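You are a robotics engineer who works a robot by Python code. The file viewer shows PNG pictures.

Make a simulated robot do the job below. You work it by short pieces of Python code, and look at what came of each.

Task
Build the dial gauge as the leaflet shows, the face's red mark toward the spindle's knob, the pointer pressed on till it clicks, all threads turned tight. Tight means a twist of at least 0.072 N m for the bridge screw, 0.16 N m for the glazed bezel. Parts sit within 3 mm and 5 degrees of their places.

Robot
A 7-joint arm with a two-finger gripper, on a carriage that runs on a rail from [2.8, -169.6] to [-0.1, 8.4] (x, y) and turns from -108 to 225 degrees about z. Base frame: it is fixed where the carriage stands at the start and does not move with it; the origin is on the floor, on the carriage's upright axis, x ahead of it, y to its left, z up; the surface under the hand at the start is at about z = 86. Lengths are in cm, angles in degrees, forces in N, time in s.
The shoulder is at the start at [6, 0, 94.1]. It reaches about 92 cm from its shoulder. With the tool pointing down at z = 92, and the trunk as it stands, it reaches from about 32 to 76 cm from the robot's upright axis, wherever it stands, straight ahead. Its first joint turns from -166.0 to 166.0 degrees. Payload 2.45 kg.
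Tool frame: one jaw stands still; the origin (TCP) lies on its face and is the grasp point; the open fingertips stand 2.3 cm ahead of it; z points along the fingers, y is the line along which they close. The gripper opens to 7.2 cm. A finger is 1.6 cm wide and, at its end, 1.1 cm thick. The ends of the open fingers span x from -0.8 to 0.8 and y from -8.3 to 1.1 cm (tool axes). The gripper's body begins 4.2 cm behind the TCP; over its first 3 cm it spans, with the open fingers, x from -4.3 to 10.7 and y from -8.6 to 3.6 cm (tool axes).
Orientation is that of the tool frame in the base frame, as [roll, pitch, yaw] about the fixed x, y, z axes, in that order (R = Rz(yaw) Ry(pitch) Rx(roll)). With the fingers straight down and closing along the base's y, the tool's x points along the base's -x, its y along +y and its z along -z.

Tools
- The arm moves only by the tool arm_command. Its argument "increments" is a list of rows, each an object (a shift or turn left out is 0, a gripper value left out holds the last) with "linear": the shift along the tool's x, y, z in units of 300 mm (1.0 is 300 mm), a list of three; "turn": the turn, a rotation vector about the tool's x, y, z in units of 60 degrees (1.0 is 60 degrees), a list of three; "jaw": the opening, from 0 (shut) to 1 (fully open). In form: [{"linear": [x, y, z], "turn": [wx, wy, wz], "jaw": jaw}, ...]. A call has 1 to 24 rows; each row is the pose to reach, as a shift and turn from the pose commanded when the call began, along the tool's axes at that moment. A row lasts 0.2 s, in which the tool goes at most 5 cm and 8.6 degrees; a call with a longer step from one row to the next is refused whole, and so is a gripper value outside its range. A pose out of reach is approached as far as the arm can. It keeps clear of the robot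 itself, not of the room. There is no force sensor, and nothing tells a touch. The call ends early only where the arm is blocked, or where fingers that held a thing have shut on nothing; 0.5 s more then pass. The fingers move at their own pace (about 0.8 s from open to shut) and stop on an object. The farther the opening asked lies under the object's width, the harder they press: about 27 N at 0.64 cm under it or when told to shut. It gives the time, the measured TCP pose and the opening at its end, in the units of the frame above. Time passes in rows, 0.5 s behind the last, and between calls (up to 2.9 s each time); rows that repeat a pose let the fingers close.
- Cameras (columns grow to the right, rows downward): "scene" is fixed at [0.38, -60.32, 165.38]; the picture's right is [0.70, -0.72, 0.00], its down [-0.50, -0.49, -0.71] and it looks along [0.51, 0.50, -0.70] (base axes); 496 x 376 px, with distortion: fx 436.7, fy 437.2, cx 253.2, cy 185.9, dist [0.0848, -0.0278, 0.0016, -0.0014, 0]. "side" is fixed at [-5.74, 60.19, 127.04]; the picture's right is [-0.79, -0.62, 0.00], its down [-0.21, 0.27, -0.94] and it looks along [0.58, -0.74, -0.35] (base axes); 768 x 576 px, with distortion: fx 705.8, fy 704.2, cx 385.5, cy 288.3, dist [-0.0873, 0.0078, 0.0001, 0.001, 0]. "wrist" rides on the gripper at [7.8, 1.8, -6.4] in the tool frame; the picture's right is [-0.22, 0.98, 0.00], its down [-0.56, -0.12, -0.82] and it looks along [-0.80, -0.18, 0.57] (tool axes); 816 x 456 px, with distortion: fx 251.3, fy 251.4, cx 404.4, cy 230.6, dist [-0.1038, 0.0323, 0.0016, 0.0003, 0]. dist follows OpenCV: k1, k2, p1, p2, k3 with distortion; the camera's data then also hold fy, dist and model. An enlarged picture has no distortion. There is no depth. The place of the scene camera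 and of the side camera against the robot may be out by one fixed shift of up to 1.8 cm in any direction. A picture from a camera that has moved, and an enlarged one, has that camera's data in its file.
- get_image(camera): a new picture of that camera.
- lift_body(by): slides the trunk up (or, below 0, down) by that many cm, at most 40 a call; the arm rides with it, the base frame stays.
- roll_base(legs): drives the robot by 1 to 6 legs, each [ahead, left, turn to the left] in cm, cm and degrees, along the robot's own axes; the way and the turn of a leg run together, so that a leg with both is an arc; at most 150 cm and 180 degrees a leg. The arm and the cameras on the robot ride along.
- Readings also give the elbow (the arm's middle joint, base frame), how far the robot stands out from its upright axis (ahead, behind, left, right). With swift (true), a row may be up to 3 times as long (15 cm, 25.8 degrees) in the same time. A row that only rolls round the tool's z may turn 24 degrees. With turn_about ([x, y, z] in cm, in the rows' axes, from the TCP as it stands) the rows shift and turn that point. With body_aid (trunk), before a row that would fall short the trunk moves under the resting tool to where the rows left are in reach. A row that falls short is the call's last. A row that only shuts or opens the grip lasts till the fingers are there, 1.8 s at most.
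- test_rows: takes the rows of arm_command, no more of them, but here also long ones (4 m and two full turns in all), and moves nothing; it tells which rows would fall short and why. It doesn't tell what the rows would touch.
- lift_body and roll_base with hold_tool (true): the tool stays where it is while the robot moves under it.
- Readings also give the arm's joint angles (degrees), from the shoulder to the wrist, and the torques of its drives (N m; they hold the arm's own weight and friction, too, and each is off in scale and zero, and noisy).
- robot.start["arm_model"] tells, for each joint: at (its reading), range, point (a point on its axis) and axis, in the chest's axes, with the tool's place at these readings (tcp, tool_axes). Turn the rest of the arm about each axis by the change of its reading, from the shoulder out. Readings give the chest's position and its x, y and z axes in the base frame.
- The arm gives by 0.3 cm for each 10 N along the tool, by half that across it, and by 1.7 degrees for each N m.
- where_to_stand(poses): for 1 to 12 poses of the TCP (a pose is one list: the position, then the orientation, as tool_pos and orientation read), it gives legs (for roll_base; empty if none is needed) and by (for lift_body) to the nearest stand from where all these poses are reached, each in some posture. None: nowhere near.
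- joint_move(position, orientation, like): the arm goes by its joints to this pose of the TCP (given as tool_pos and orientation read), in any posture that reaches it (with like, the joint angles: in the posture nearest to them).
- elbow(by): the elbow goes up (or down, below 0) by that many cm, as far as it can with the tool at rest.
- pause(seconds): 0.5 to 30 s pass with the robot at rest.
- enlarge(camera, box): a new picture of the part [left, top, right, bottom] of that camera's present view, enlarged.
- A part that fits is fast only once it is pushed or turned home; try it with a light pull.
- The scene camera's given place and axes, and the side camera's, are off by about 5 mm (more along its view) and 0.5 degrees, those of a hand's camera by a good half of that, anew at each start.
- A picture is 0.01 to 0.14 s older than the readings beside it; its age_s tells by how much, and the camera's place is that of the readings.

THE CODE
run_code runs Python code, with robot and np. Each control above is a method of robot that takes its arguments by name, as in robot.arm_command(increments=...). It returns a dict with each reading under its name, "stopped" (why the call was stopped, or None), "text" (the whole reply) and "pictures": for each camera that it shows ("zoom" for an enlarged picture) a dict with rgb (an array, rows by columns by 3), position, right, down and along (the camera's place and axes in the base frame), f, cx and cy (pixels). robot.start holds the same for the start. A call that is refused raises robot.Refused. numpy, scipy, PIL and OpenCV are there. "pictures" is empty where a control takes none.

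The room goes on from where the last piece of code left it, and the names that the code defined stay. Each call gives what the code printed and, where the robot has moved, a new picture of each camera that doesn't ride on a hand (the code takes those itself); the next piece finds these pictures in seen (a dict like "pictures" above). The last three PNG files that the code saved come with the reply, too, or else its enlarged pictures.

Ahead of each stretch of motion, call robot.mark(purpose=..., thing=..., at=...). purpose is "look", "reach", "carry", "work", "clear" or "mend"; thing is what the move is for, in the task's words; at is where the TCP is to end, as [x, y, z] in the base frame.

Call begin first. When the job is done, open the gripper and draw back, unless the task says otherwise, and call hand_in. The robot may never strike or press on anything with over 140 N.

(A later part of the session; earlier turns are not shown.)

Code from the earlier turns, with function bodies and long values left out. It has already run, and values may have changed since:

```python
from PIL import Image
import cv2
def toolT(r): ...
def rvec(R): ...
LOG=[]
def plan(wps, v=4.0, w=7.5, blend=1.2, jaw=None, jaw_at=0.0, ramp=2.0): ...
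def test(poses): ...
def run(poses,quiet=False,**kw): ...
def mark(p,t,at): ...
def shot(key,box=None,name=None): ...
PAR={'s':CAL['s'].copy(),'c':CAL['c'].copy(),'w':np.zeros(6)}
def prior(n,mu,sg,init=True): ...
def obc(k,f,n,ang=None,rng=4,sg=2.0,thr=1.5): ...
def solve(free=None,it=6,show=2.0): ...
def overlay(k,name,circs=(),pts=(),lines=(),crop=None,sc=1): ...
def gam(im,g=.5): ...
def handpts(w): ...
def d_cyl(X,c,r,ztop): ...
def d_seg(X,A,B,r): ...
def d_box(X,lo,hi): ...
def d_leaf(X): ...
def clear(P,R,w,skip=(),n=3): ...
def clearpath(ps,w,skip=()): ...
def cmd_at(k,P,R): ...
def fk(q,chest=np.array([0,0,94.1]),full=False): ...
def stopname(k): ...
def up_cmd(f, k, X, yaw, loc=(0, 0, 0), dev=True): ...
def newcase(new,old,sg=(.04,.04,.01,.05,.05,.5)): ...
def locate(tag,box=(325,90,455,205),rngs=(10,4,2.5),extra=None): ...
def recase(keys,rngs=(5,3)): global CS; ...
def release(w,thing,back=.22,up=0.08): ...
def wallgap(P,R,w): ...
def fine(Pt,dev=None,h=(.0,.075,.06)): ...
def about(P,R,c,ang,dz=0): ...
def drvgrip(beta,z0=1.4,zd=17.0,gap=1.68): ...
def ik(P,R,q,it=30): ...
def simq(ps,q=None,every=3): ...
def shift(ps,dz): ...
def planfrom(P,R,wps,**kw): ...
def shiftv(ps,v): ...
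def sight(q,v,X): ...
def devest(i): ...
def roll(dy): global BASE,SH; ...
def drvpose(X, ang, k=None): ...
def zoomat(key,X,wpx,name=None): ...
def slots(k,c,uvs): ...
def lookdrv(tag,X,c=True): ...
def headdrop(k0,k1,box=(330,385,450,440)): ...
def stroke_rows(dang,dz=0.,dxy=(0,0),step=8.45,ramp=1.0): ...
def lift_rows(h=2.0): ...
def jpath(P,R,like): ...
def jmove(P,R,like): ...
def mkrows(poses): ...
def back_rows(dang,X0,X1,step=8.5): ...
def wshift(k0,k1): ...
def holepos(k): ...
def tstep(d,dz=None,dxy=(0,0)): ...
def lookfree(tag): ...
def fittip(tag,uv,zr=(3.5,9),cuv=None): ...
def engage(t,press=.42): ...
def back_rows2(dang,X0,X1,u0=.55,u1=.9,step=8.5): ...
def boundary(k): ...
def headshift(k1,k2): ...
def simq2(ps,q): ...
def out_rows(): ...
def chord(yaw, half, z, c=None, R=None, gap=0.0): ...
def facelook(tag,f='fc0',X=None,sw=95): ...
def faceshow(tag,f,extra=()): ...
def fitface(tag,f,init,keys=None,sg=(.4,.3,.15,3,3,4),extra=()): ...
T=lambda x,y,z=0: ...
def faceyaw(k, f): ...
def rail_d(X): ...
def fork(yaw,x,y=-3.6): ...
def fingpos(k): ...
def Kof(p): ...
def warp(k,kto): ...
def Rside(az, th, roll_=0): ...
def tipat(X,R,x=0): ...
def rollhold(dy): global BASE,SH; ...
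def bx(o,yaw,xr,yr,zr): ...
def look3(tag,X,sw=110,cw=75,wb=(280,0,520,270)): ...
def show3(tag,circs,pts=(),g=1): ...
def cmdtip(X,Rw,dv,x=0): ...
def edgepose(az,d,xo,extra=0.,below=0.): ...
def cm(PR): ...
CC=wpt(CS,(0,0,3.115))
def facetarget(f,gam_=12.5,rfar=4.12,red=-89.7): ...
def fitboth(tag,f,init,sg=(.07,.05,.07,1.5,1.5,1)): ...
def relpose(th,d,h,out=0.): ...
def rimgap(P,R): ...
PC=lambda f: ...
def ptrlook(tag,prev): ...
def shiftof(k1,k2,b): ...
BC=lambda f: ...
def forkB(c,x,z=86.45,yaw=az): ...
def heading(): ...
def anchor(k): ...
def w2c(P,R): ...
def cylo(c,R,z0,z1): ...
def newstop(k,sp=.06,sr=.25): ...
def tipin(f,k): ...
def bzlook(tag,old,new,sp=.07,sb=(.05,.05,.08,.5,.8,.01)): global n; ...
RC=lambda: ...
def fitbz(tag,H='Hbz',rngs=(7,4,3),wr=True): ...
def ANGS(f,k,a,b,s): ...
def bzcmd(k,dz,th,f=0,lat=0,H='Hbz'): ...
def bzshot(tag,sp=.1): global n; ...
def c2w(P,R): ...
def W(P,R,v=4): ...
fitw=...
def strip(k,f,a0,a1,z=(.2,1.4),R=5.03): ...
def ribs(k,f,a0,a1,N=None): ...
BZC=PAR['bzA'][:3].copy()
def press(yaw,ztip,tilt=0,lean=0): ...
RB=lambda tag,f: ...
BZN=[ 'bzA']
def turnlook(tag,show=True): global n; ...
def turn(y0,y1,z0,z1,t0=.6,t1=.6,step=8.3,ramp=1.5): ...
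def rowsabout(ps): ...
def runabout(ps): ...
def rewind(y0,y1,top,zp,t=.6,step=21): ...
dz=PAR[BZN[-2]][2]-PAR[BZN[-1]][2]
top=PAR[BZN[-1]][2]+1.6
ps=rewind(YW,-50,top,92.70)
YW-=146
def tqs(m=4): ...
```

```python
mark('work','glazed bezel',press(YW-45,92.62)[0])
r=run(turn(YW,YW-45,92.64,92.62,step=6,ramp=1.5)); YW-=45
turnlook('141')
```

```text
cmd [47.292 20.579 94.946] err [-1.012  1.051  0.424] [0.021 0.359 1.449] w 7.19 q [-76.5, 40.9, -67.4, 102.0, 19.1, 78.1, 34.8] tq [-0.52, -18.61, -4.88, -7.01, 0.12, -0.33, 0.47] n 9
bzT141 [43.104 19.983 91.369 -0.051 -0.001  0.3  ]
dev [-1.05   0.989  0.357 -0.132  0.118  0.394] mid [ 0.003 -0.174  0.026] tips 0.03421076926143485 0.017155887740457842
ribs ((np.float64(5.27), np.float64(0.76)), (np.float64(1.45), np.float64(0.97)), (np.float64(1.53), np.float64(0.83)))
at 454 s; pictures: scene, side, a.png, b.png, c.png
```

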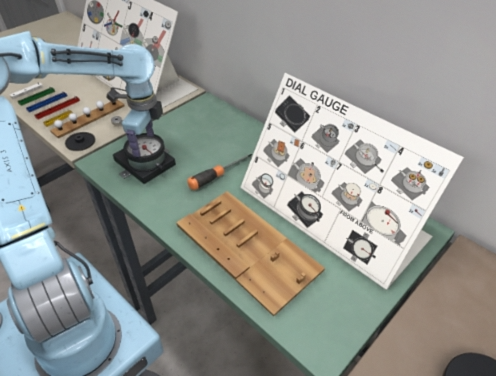

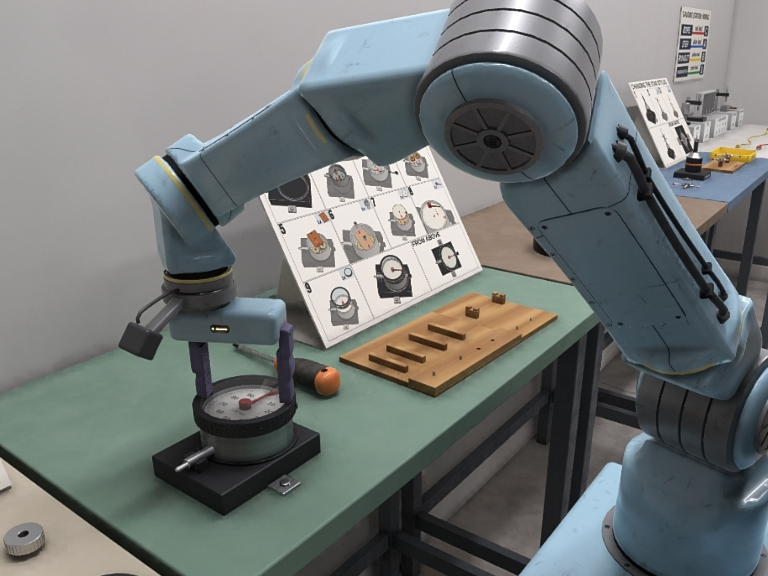

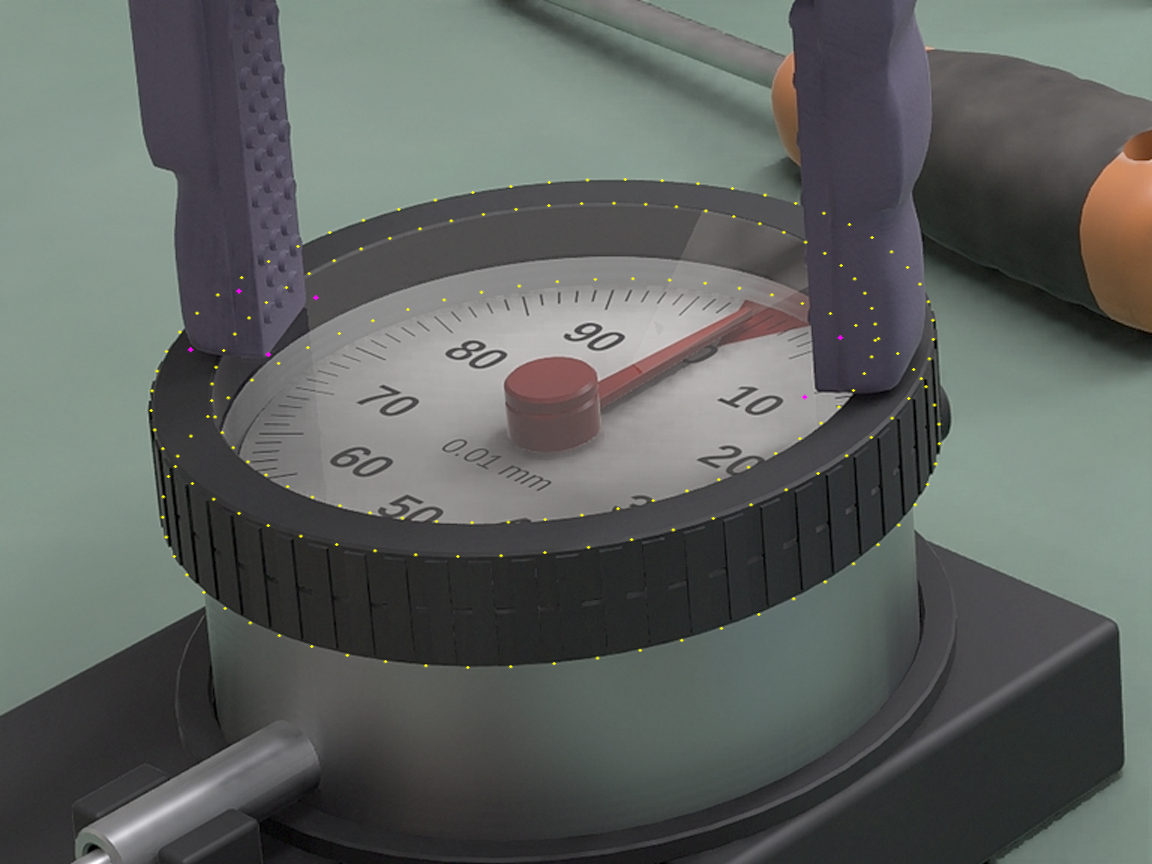

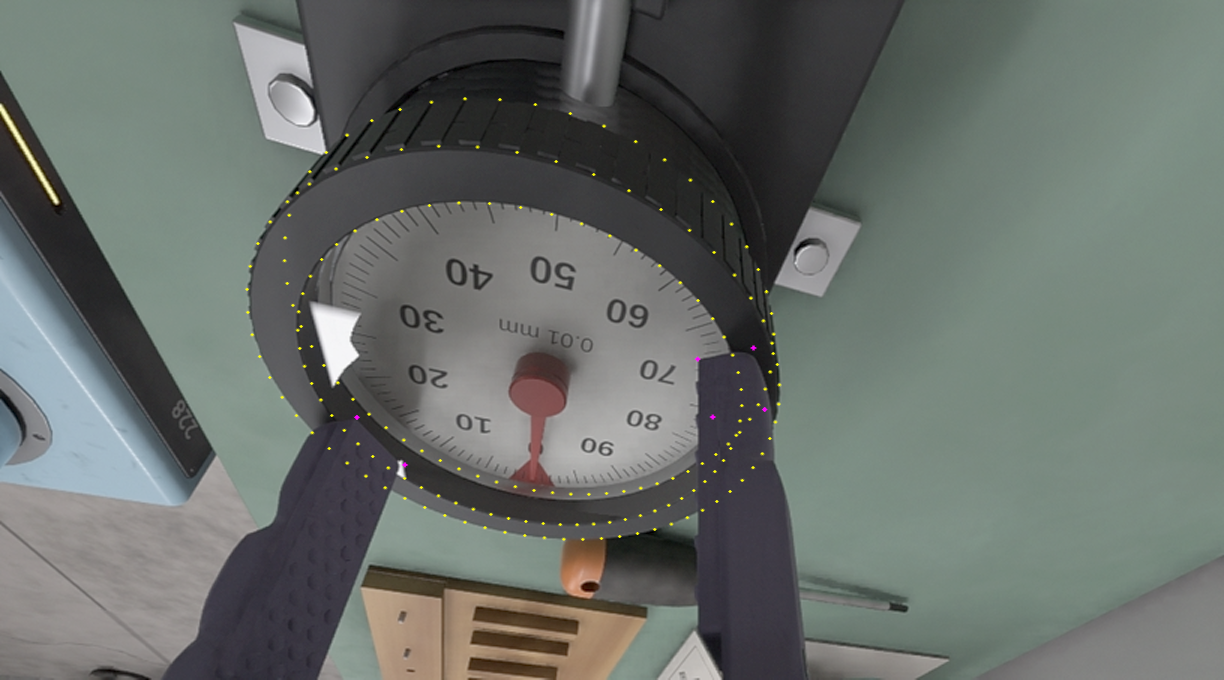

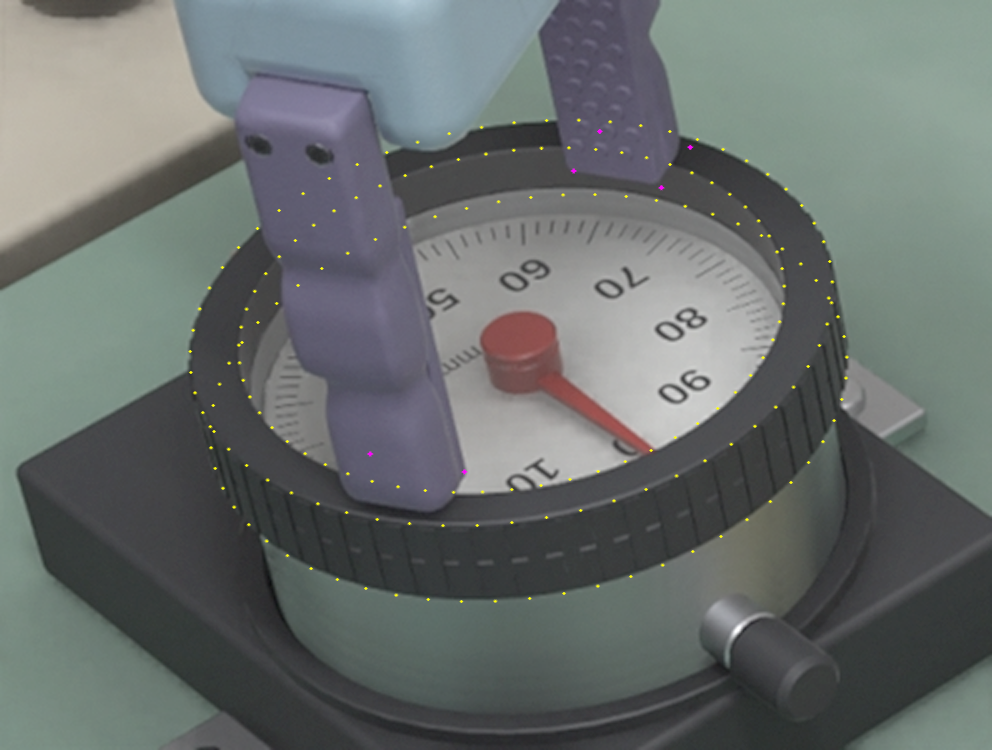

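```python
mark('work','glazed bezel',press(YW-5,92.37)[0])
ps=[w2c(*press(YW-a,z,t,t*.3))+(None,) for a,z,t in[(0,92.49,.85),(.5,92.37,1.05),(2,92.37,1.05),(3.5,92.37,1.05),(5,92.37,1.05)]]
r=run(ps); YW-=5
turnlook('142')
```

```text
cmd [47.413 20.293 94.716] err [-0.963  1.097  0.594] [-0.452  0.614  1.844] w 7.19 q [-76.7, 41.6, -68.6, 102.1, 19.6, 78.8, 38.2] tq [-0.84, -16.69, -2.82, -5.47, 0.25, -0.17, 0.5] n 5
bzT142 [43.106 19.985 91.365 -0.108  0.06   0.3  ]
big ('prior', 'T179') [-0.261 -0.327  2.08  -2.513 -1.055  0.026]
big ('ci', 'w142', 'bzT142', 'bzi') [-3.806 -4.677  0.071  0.575  0.994 -0.937  0.338  1.254]
big ('prior', 'T179') [-0.11  -0.626  2.026 -1.909 -0.197  0.083]
dev [-1.07   0.953  0.584 -0.746  0.125  0.406] mid [-0.027 -0.242  0.021] tips 0.03520488237001018 0.006223876498296477
ribs ((np.float64(2.58), np.float64(0.74)), (np.float64(4.85), np.float64(0.96)), (np.float64(4.89), np.float64(0.79)))
at 455 s; pictures: scene, side, a.png, b.png, c.png
```

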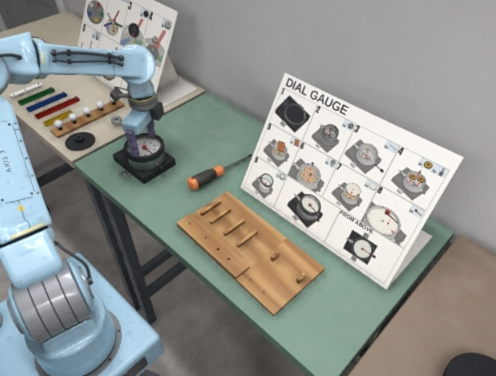

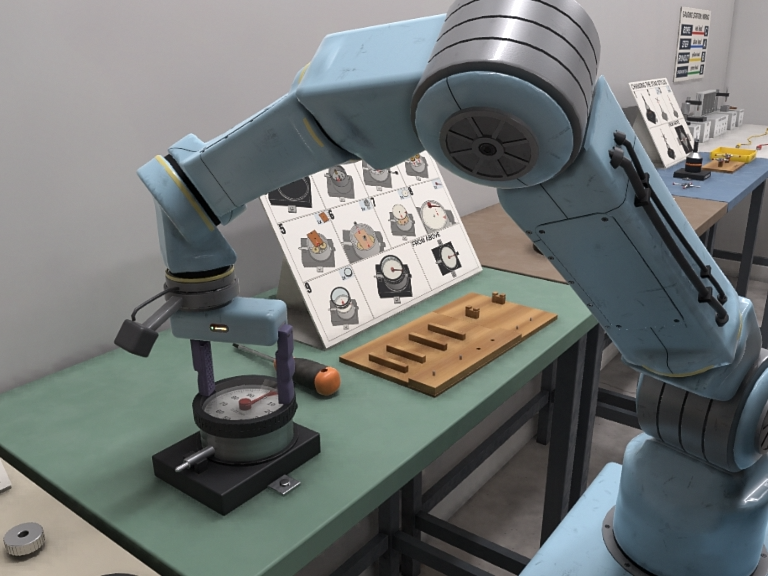

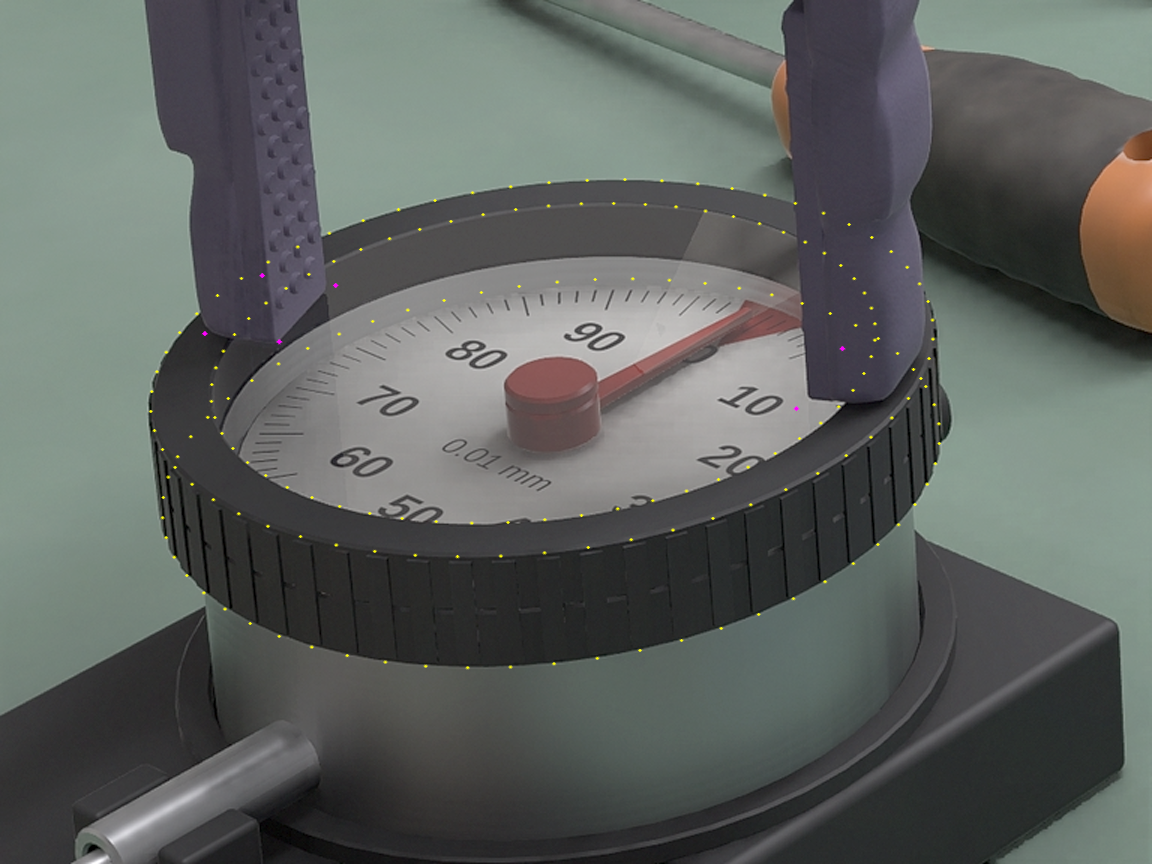

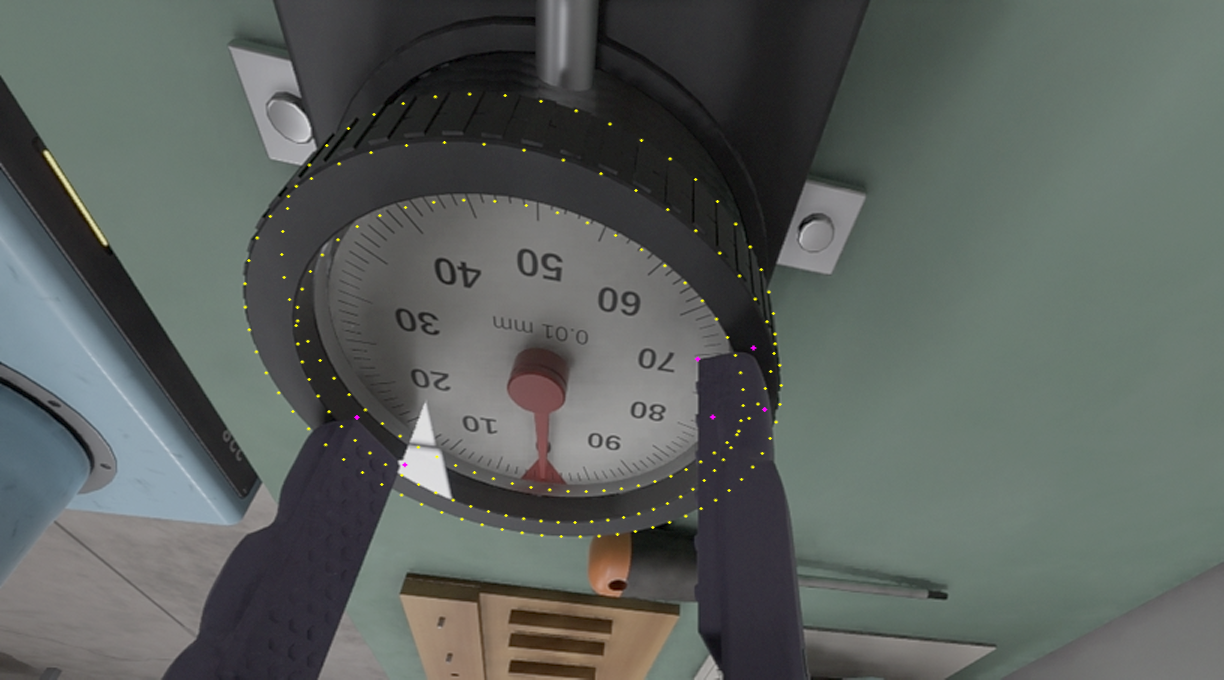

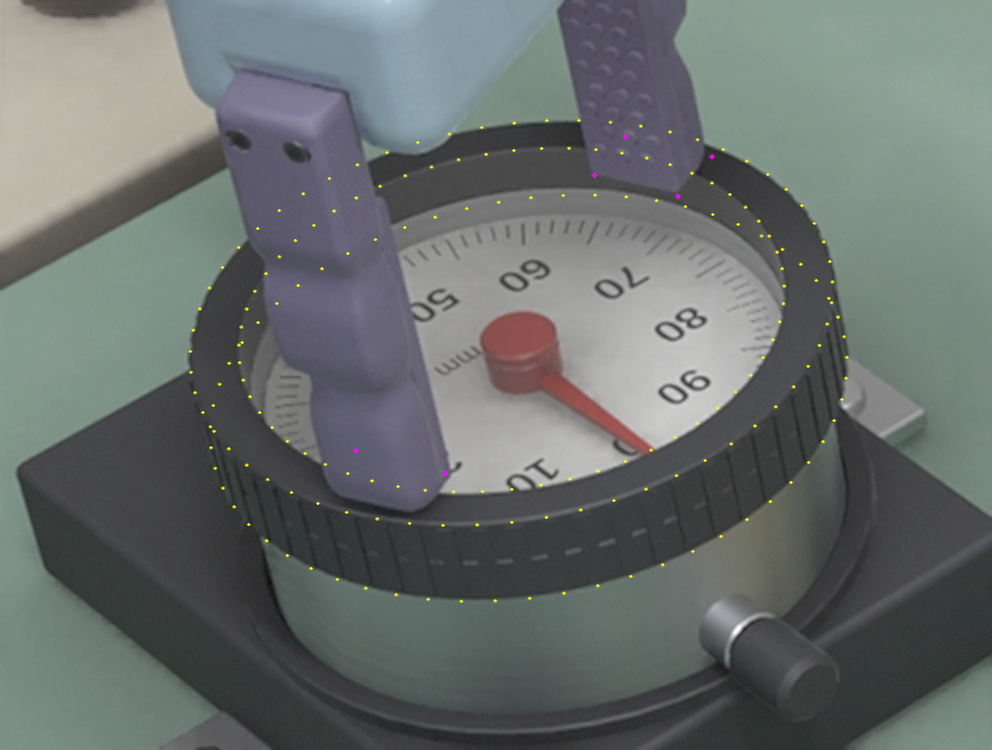

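```python
mark('work','glazed bezel',press(YW-5,92.37)[0])
ps=[w2c(*press(YW-a,92.37,1.05,.315))+(None,) for a in(1.5,3.3,5)]
r=run(ps); YW-=5
turnlook('143',show=False)
for l in LOG[-12:]: 
    P,R=toolT(l[2]); print(l[2]['joint torques'][6],round(rvec(R@l[1].T)[2],2))
show3('143',[],g=.7)
```

```text
cmd [47.521 20.002 94.716] err [-0.961  1.118  0.624] [0.069 0.638 1.847] w 7.19 q [-76.8, 42.3, -69.8, 102.3, 20.4, 79.6, 41.5] tq [-1.68, -16.47, -3.02, -6.83, 0.57, -0.39, 0.67] n 3
bzT143 [43.101 19.984 91.366 -0.049 -0.043  0.3  ]
big ('prior', 'T180') [-0.071 -0.393  1.945 -2.459  0.315  0.054]
dev [-1.065  0.926  0.573 -0.632  0.378  0.412] mid [-0.031 -0.264  0.016] tips 0.023525975667070043 0.008933981555870218
ribs ((np.float64(5.36), np.float64(0.79)), (np.float64(1.58), np.float64(0.96)), (np.float64(1.76), np.float64(0.84)))
0.29 1.05
0.36 1.25
0.31 1.25
0.38 1.25
0.26 1.35
0.32 1.35
0.34 1.25
0.32 1.05
0.26 1.05
0.47 1.45
0.5 1.84
0.67 1.85
at 456 s; pictures: scene, side, a.png, b.png, c.png
```

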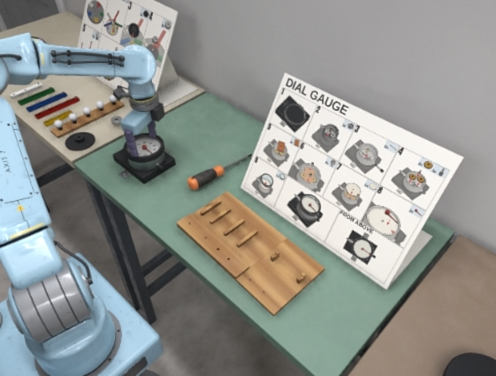

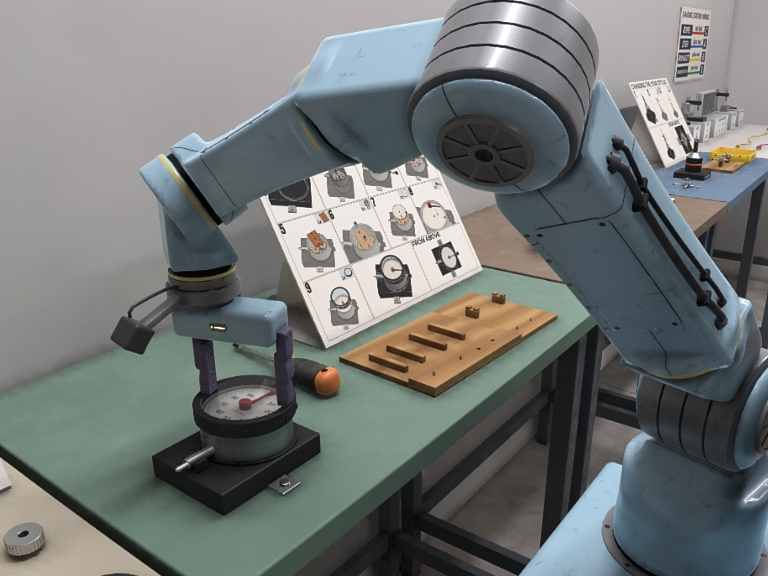

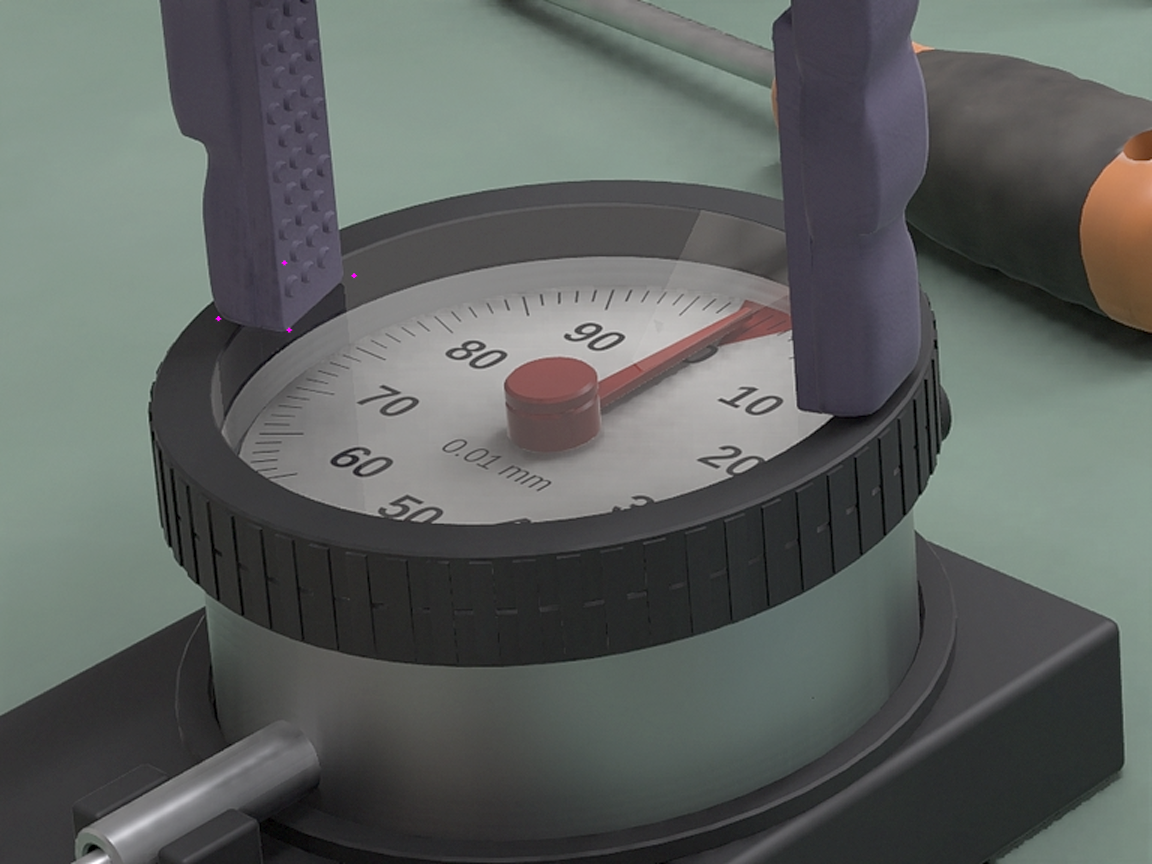

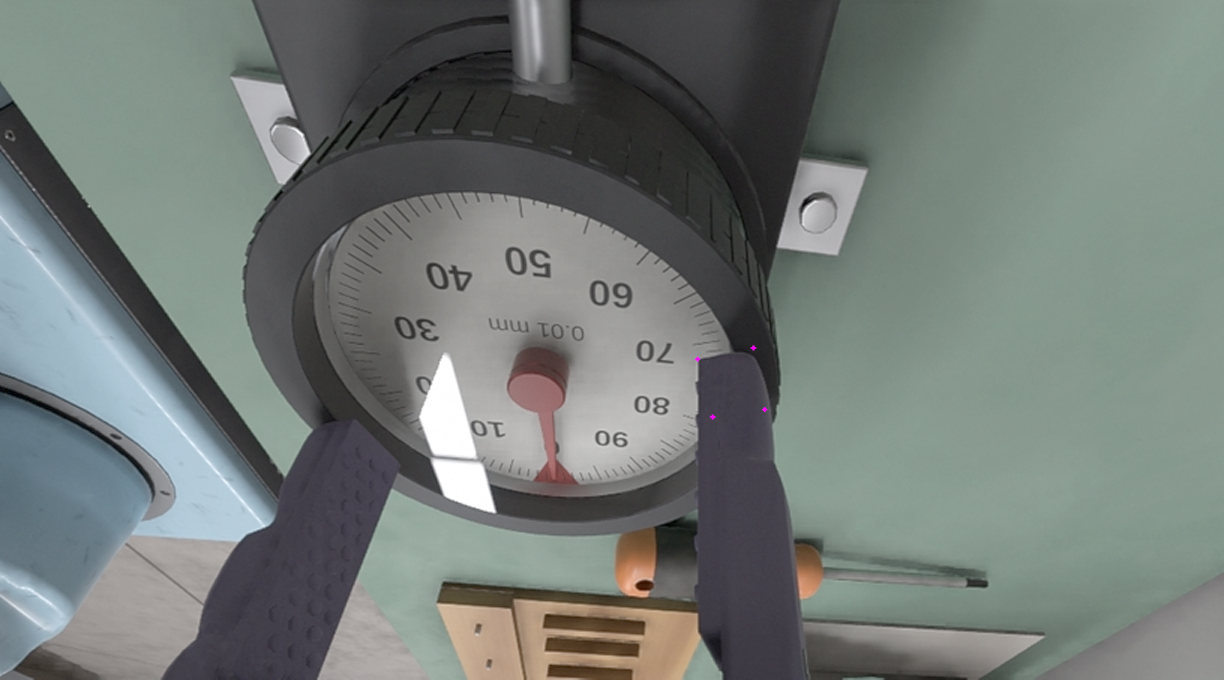

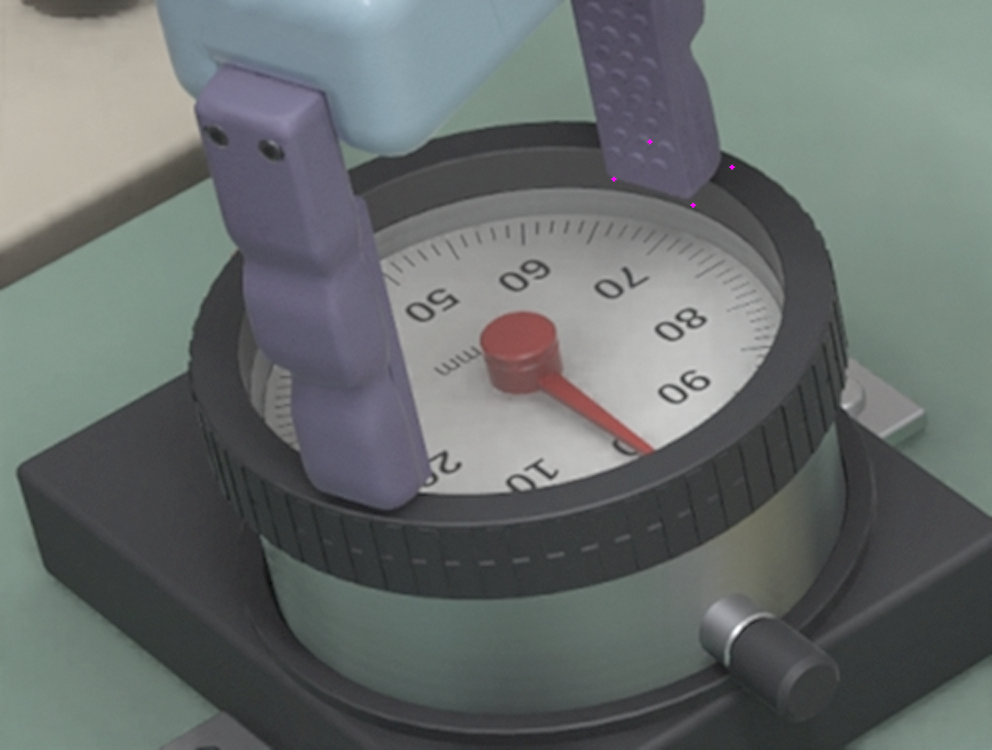

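```python
top=PAR[BZN[-1]][2]+1.6
Pe,Re=press(YW+25,top+14); Pe=Pe+[-6,-5,0]
mark('clear','glazed bezel',Pe)
ps=plan([W(*press(YW,top+.3,0),.5),W(*press(YW,top+3,0),2),W(Pe,Re,3.5)],ramp=1.5,jaw=7.2); print(len(ps),test(ps))
r=run(ps)
zoomat('s144',CC+[-.5,0,.5],150); zoomat('c144',CC+[-.5,0,.5],62); zoomat('s144w',CC+[0,0,-2],220); zoomat('c144w',CC+[0,0,-2],85); shot('w144')
prior('bzF',PAR[BZN[-1]],[.1,.1,.2,.5,.5,.01]); fitw('144','bzF'); print(RB('144','bzF'))
for k,nm,sc in(('s144w','a.png',1.5),('c144w','b.png',2),('w144','c.png',1.5)): Image.fromarray(gam(overlay(k,None,sc=sc),.75)).save(nm)
```

```text
9 every row is in reach
cmd [ 40.665  16.473 109.266] err [-0.925  1.097  0.074] [ 0.295 -0.251  0.851] w 7.19 q [-94.0, 19.5, -77.8, 101.4, -6.6, 89.3, 32.0] tq [-0.85, -11.81, -2.45, -12.78, -0.13, 0.05, 0.25] n 9
bzF [43.118 19.99  91.368 -0.004 -0.016  0.3  ]
((np.float64(4.93), np.float64(0.77)), (np.float64(1.15), np.float64(0.92)), (np.float64(1.16), np.float64(0.78)))
at 459 s; pictures: scene, side, a.png, b.png, c.png
```

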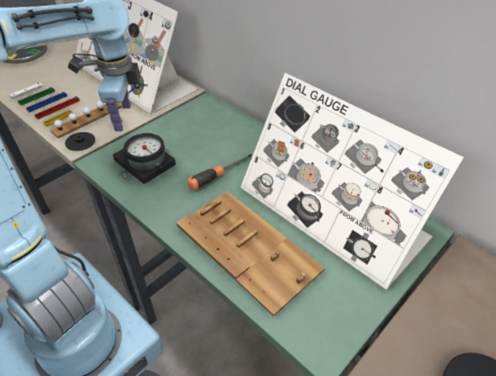

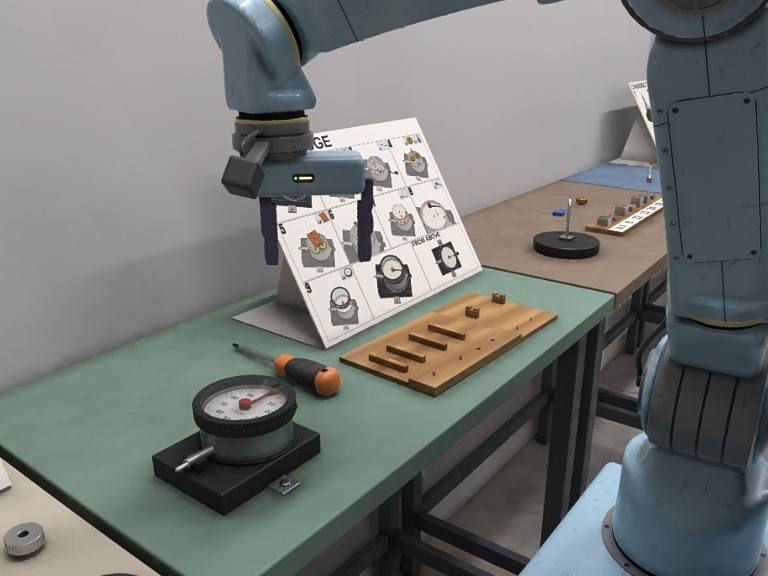

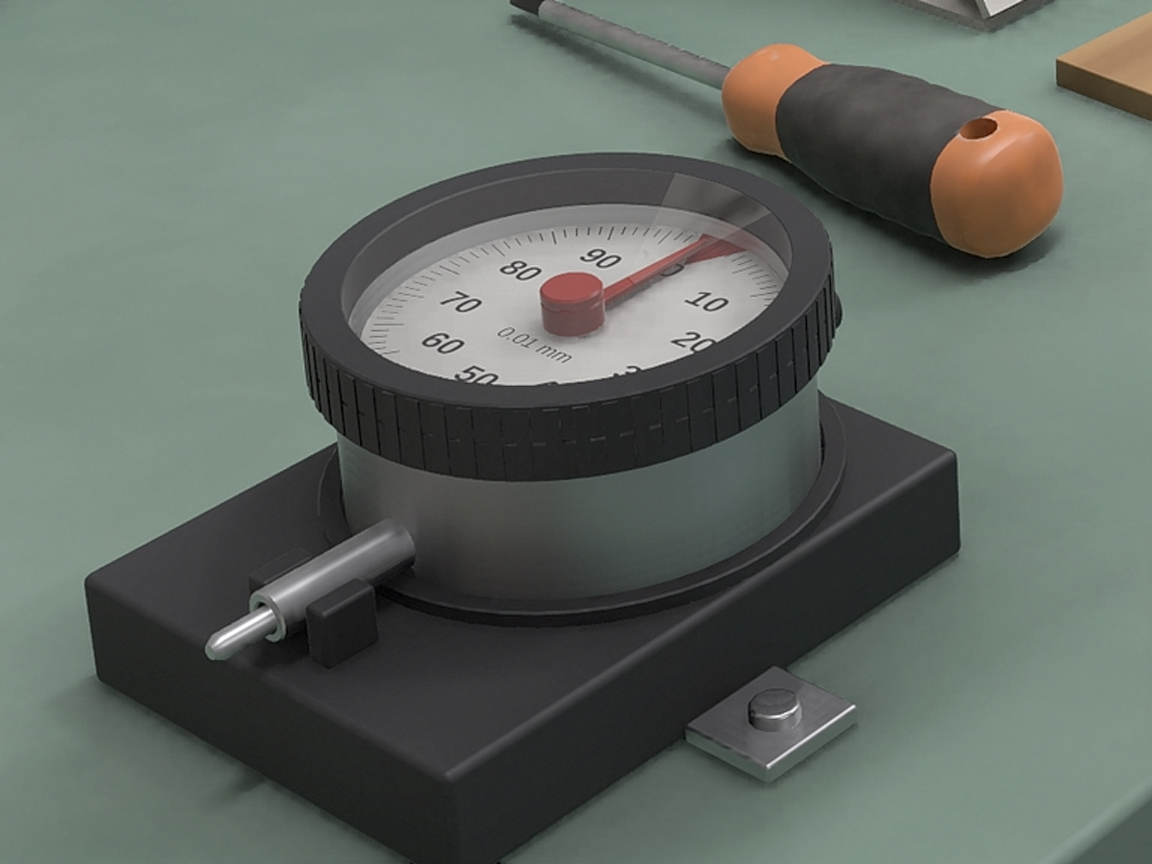

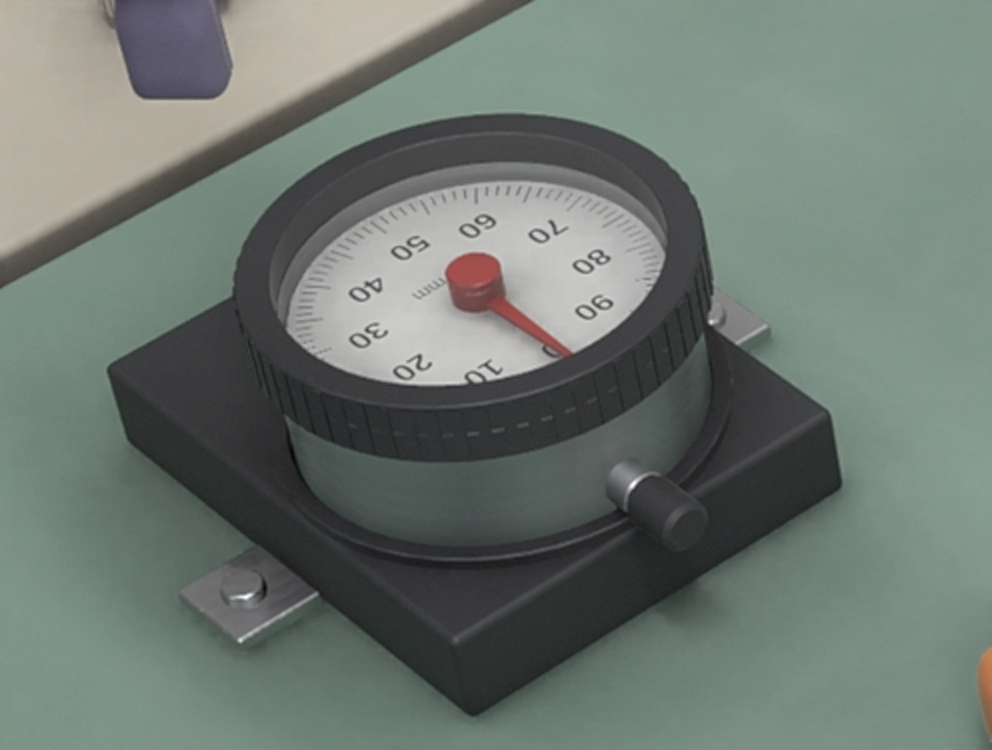

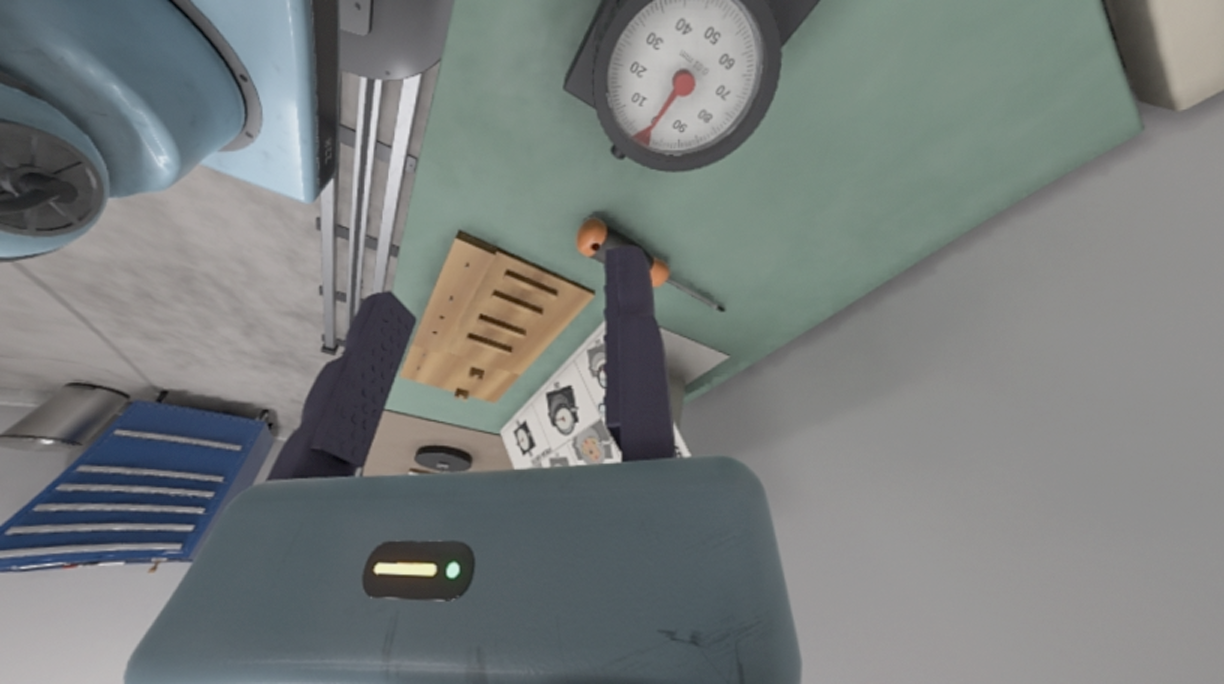

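```python
p=PAR['fc6'].copy(); p[:2]=PAR['bzF'][:2]+(PAR['fc6'][:2]-PAR['case12'][:2]); prior('fcF',p,[.05,.05,.02,.1,.1,1])
for rng in(4,3):
    obc('s144','fcF','frim',ang=ANGS('fcF',None,-130,50,5),rng=rng); obc('c144','fcF','frim',ang=ANGS('fcF',None,-30,150,5),rng=rng); solve(['fcF'])
print(PAR['fc6'],PAR['fcF'])
print('face yaw before/after',faceyaw('c128c','fc6'),faceyaw('c144','fcF'),faceyaw('s128c','fc6'),faceyaw('s144','fcF'))
print('knob shift px',shiftof('c130','c144',(352,305,415,360)),'tip',shiftof('s130','s144',(45,535,110,572)))
shot('c_leaf',[245,150,400,280])
a=np.hstack([robot.start['pictures']['scene']['rgb'],seen['scene']['rgb']]); Image.fromarray(cv2.resize(a.astype(np.uint8),None,fx=1.5,fy=1.5,interpolation=cv2.INTER_CUBIC)).save('a.png')
Image.fromarray(np.hstack([robot.start['pictures']['side']['rgb'],seen['side']['rgb']]).astype(np.uint8)).save('b.png'); overlay('c_leaf','c.png',sc=2);
```

```text
[ 43.015  19.925  91.722  -0.327  -0.09  -88.656] [ 43.081  19.93   91.719  -0.314  -0.099 -88.678]
face yaw before/after 0.0 0.75 -1.5 -1.25
knob shift px (array([ 2.2, -1.7]), 0.99) tip (array([-1.2,  0.1]), 0.97)
at 459 s; pictures: a.png, b.png, c.png
```

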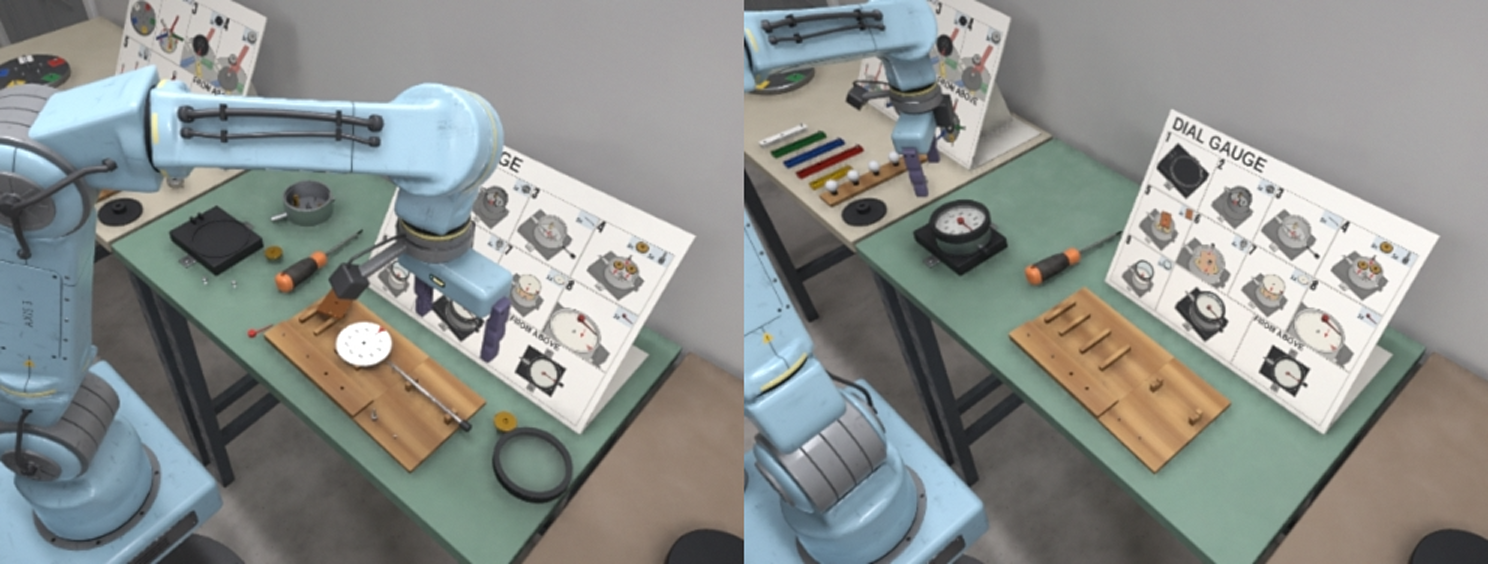

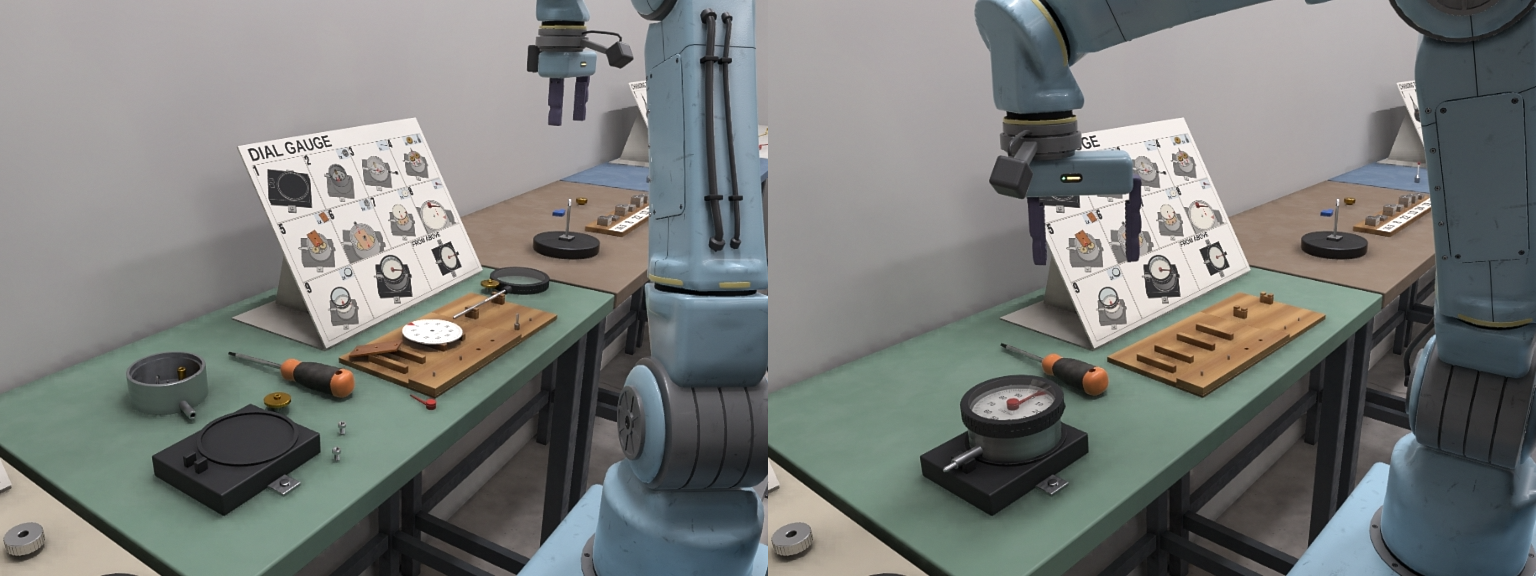

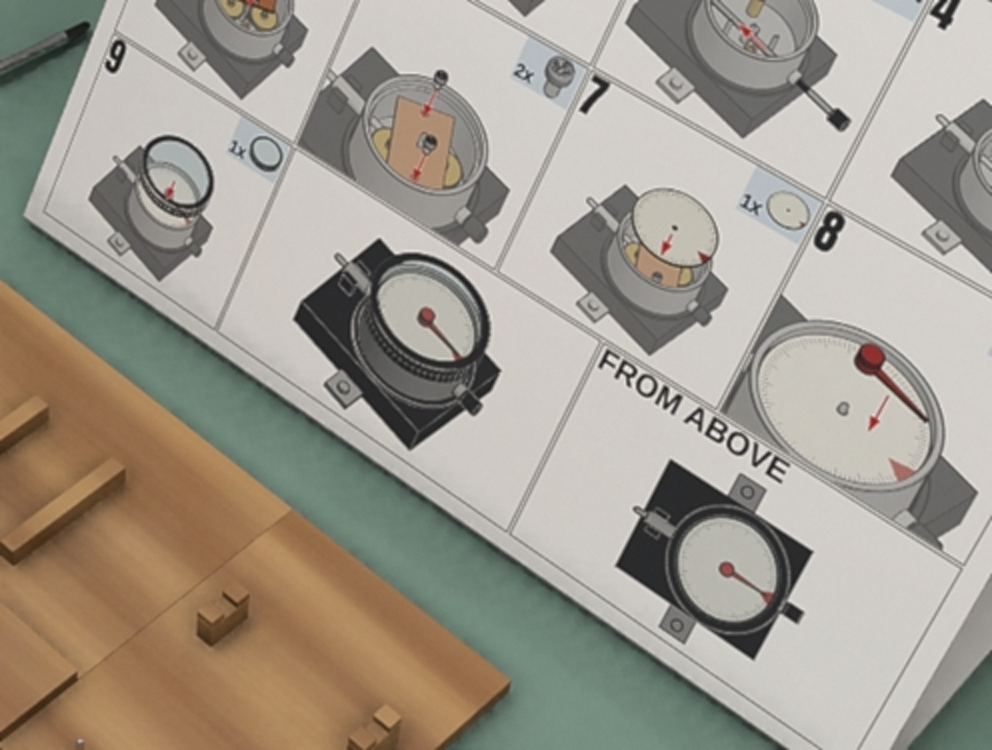

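Request:
hand_in()

```text
Handed in.
```

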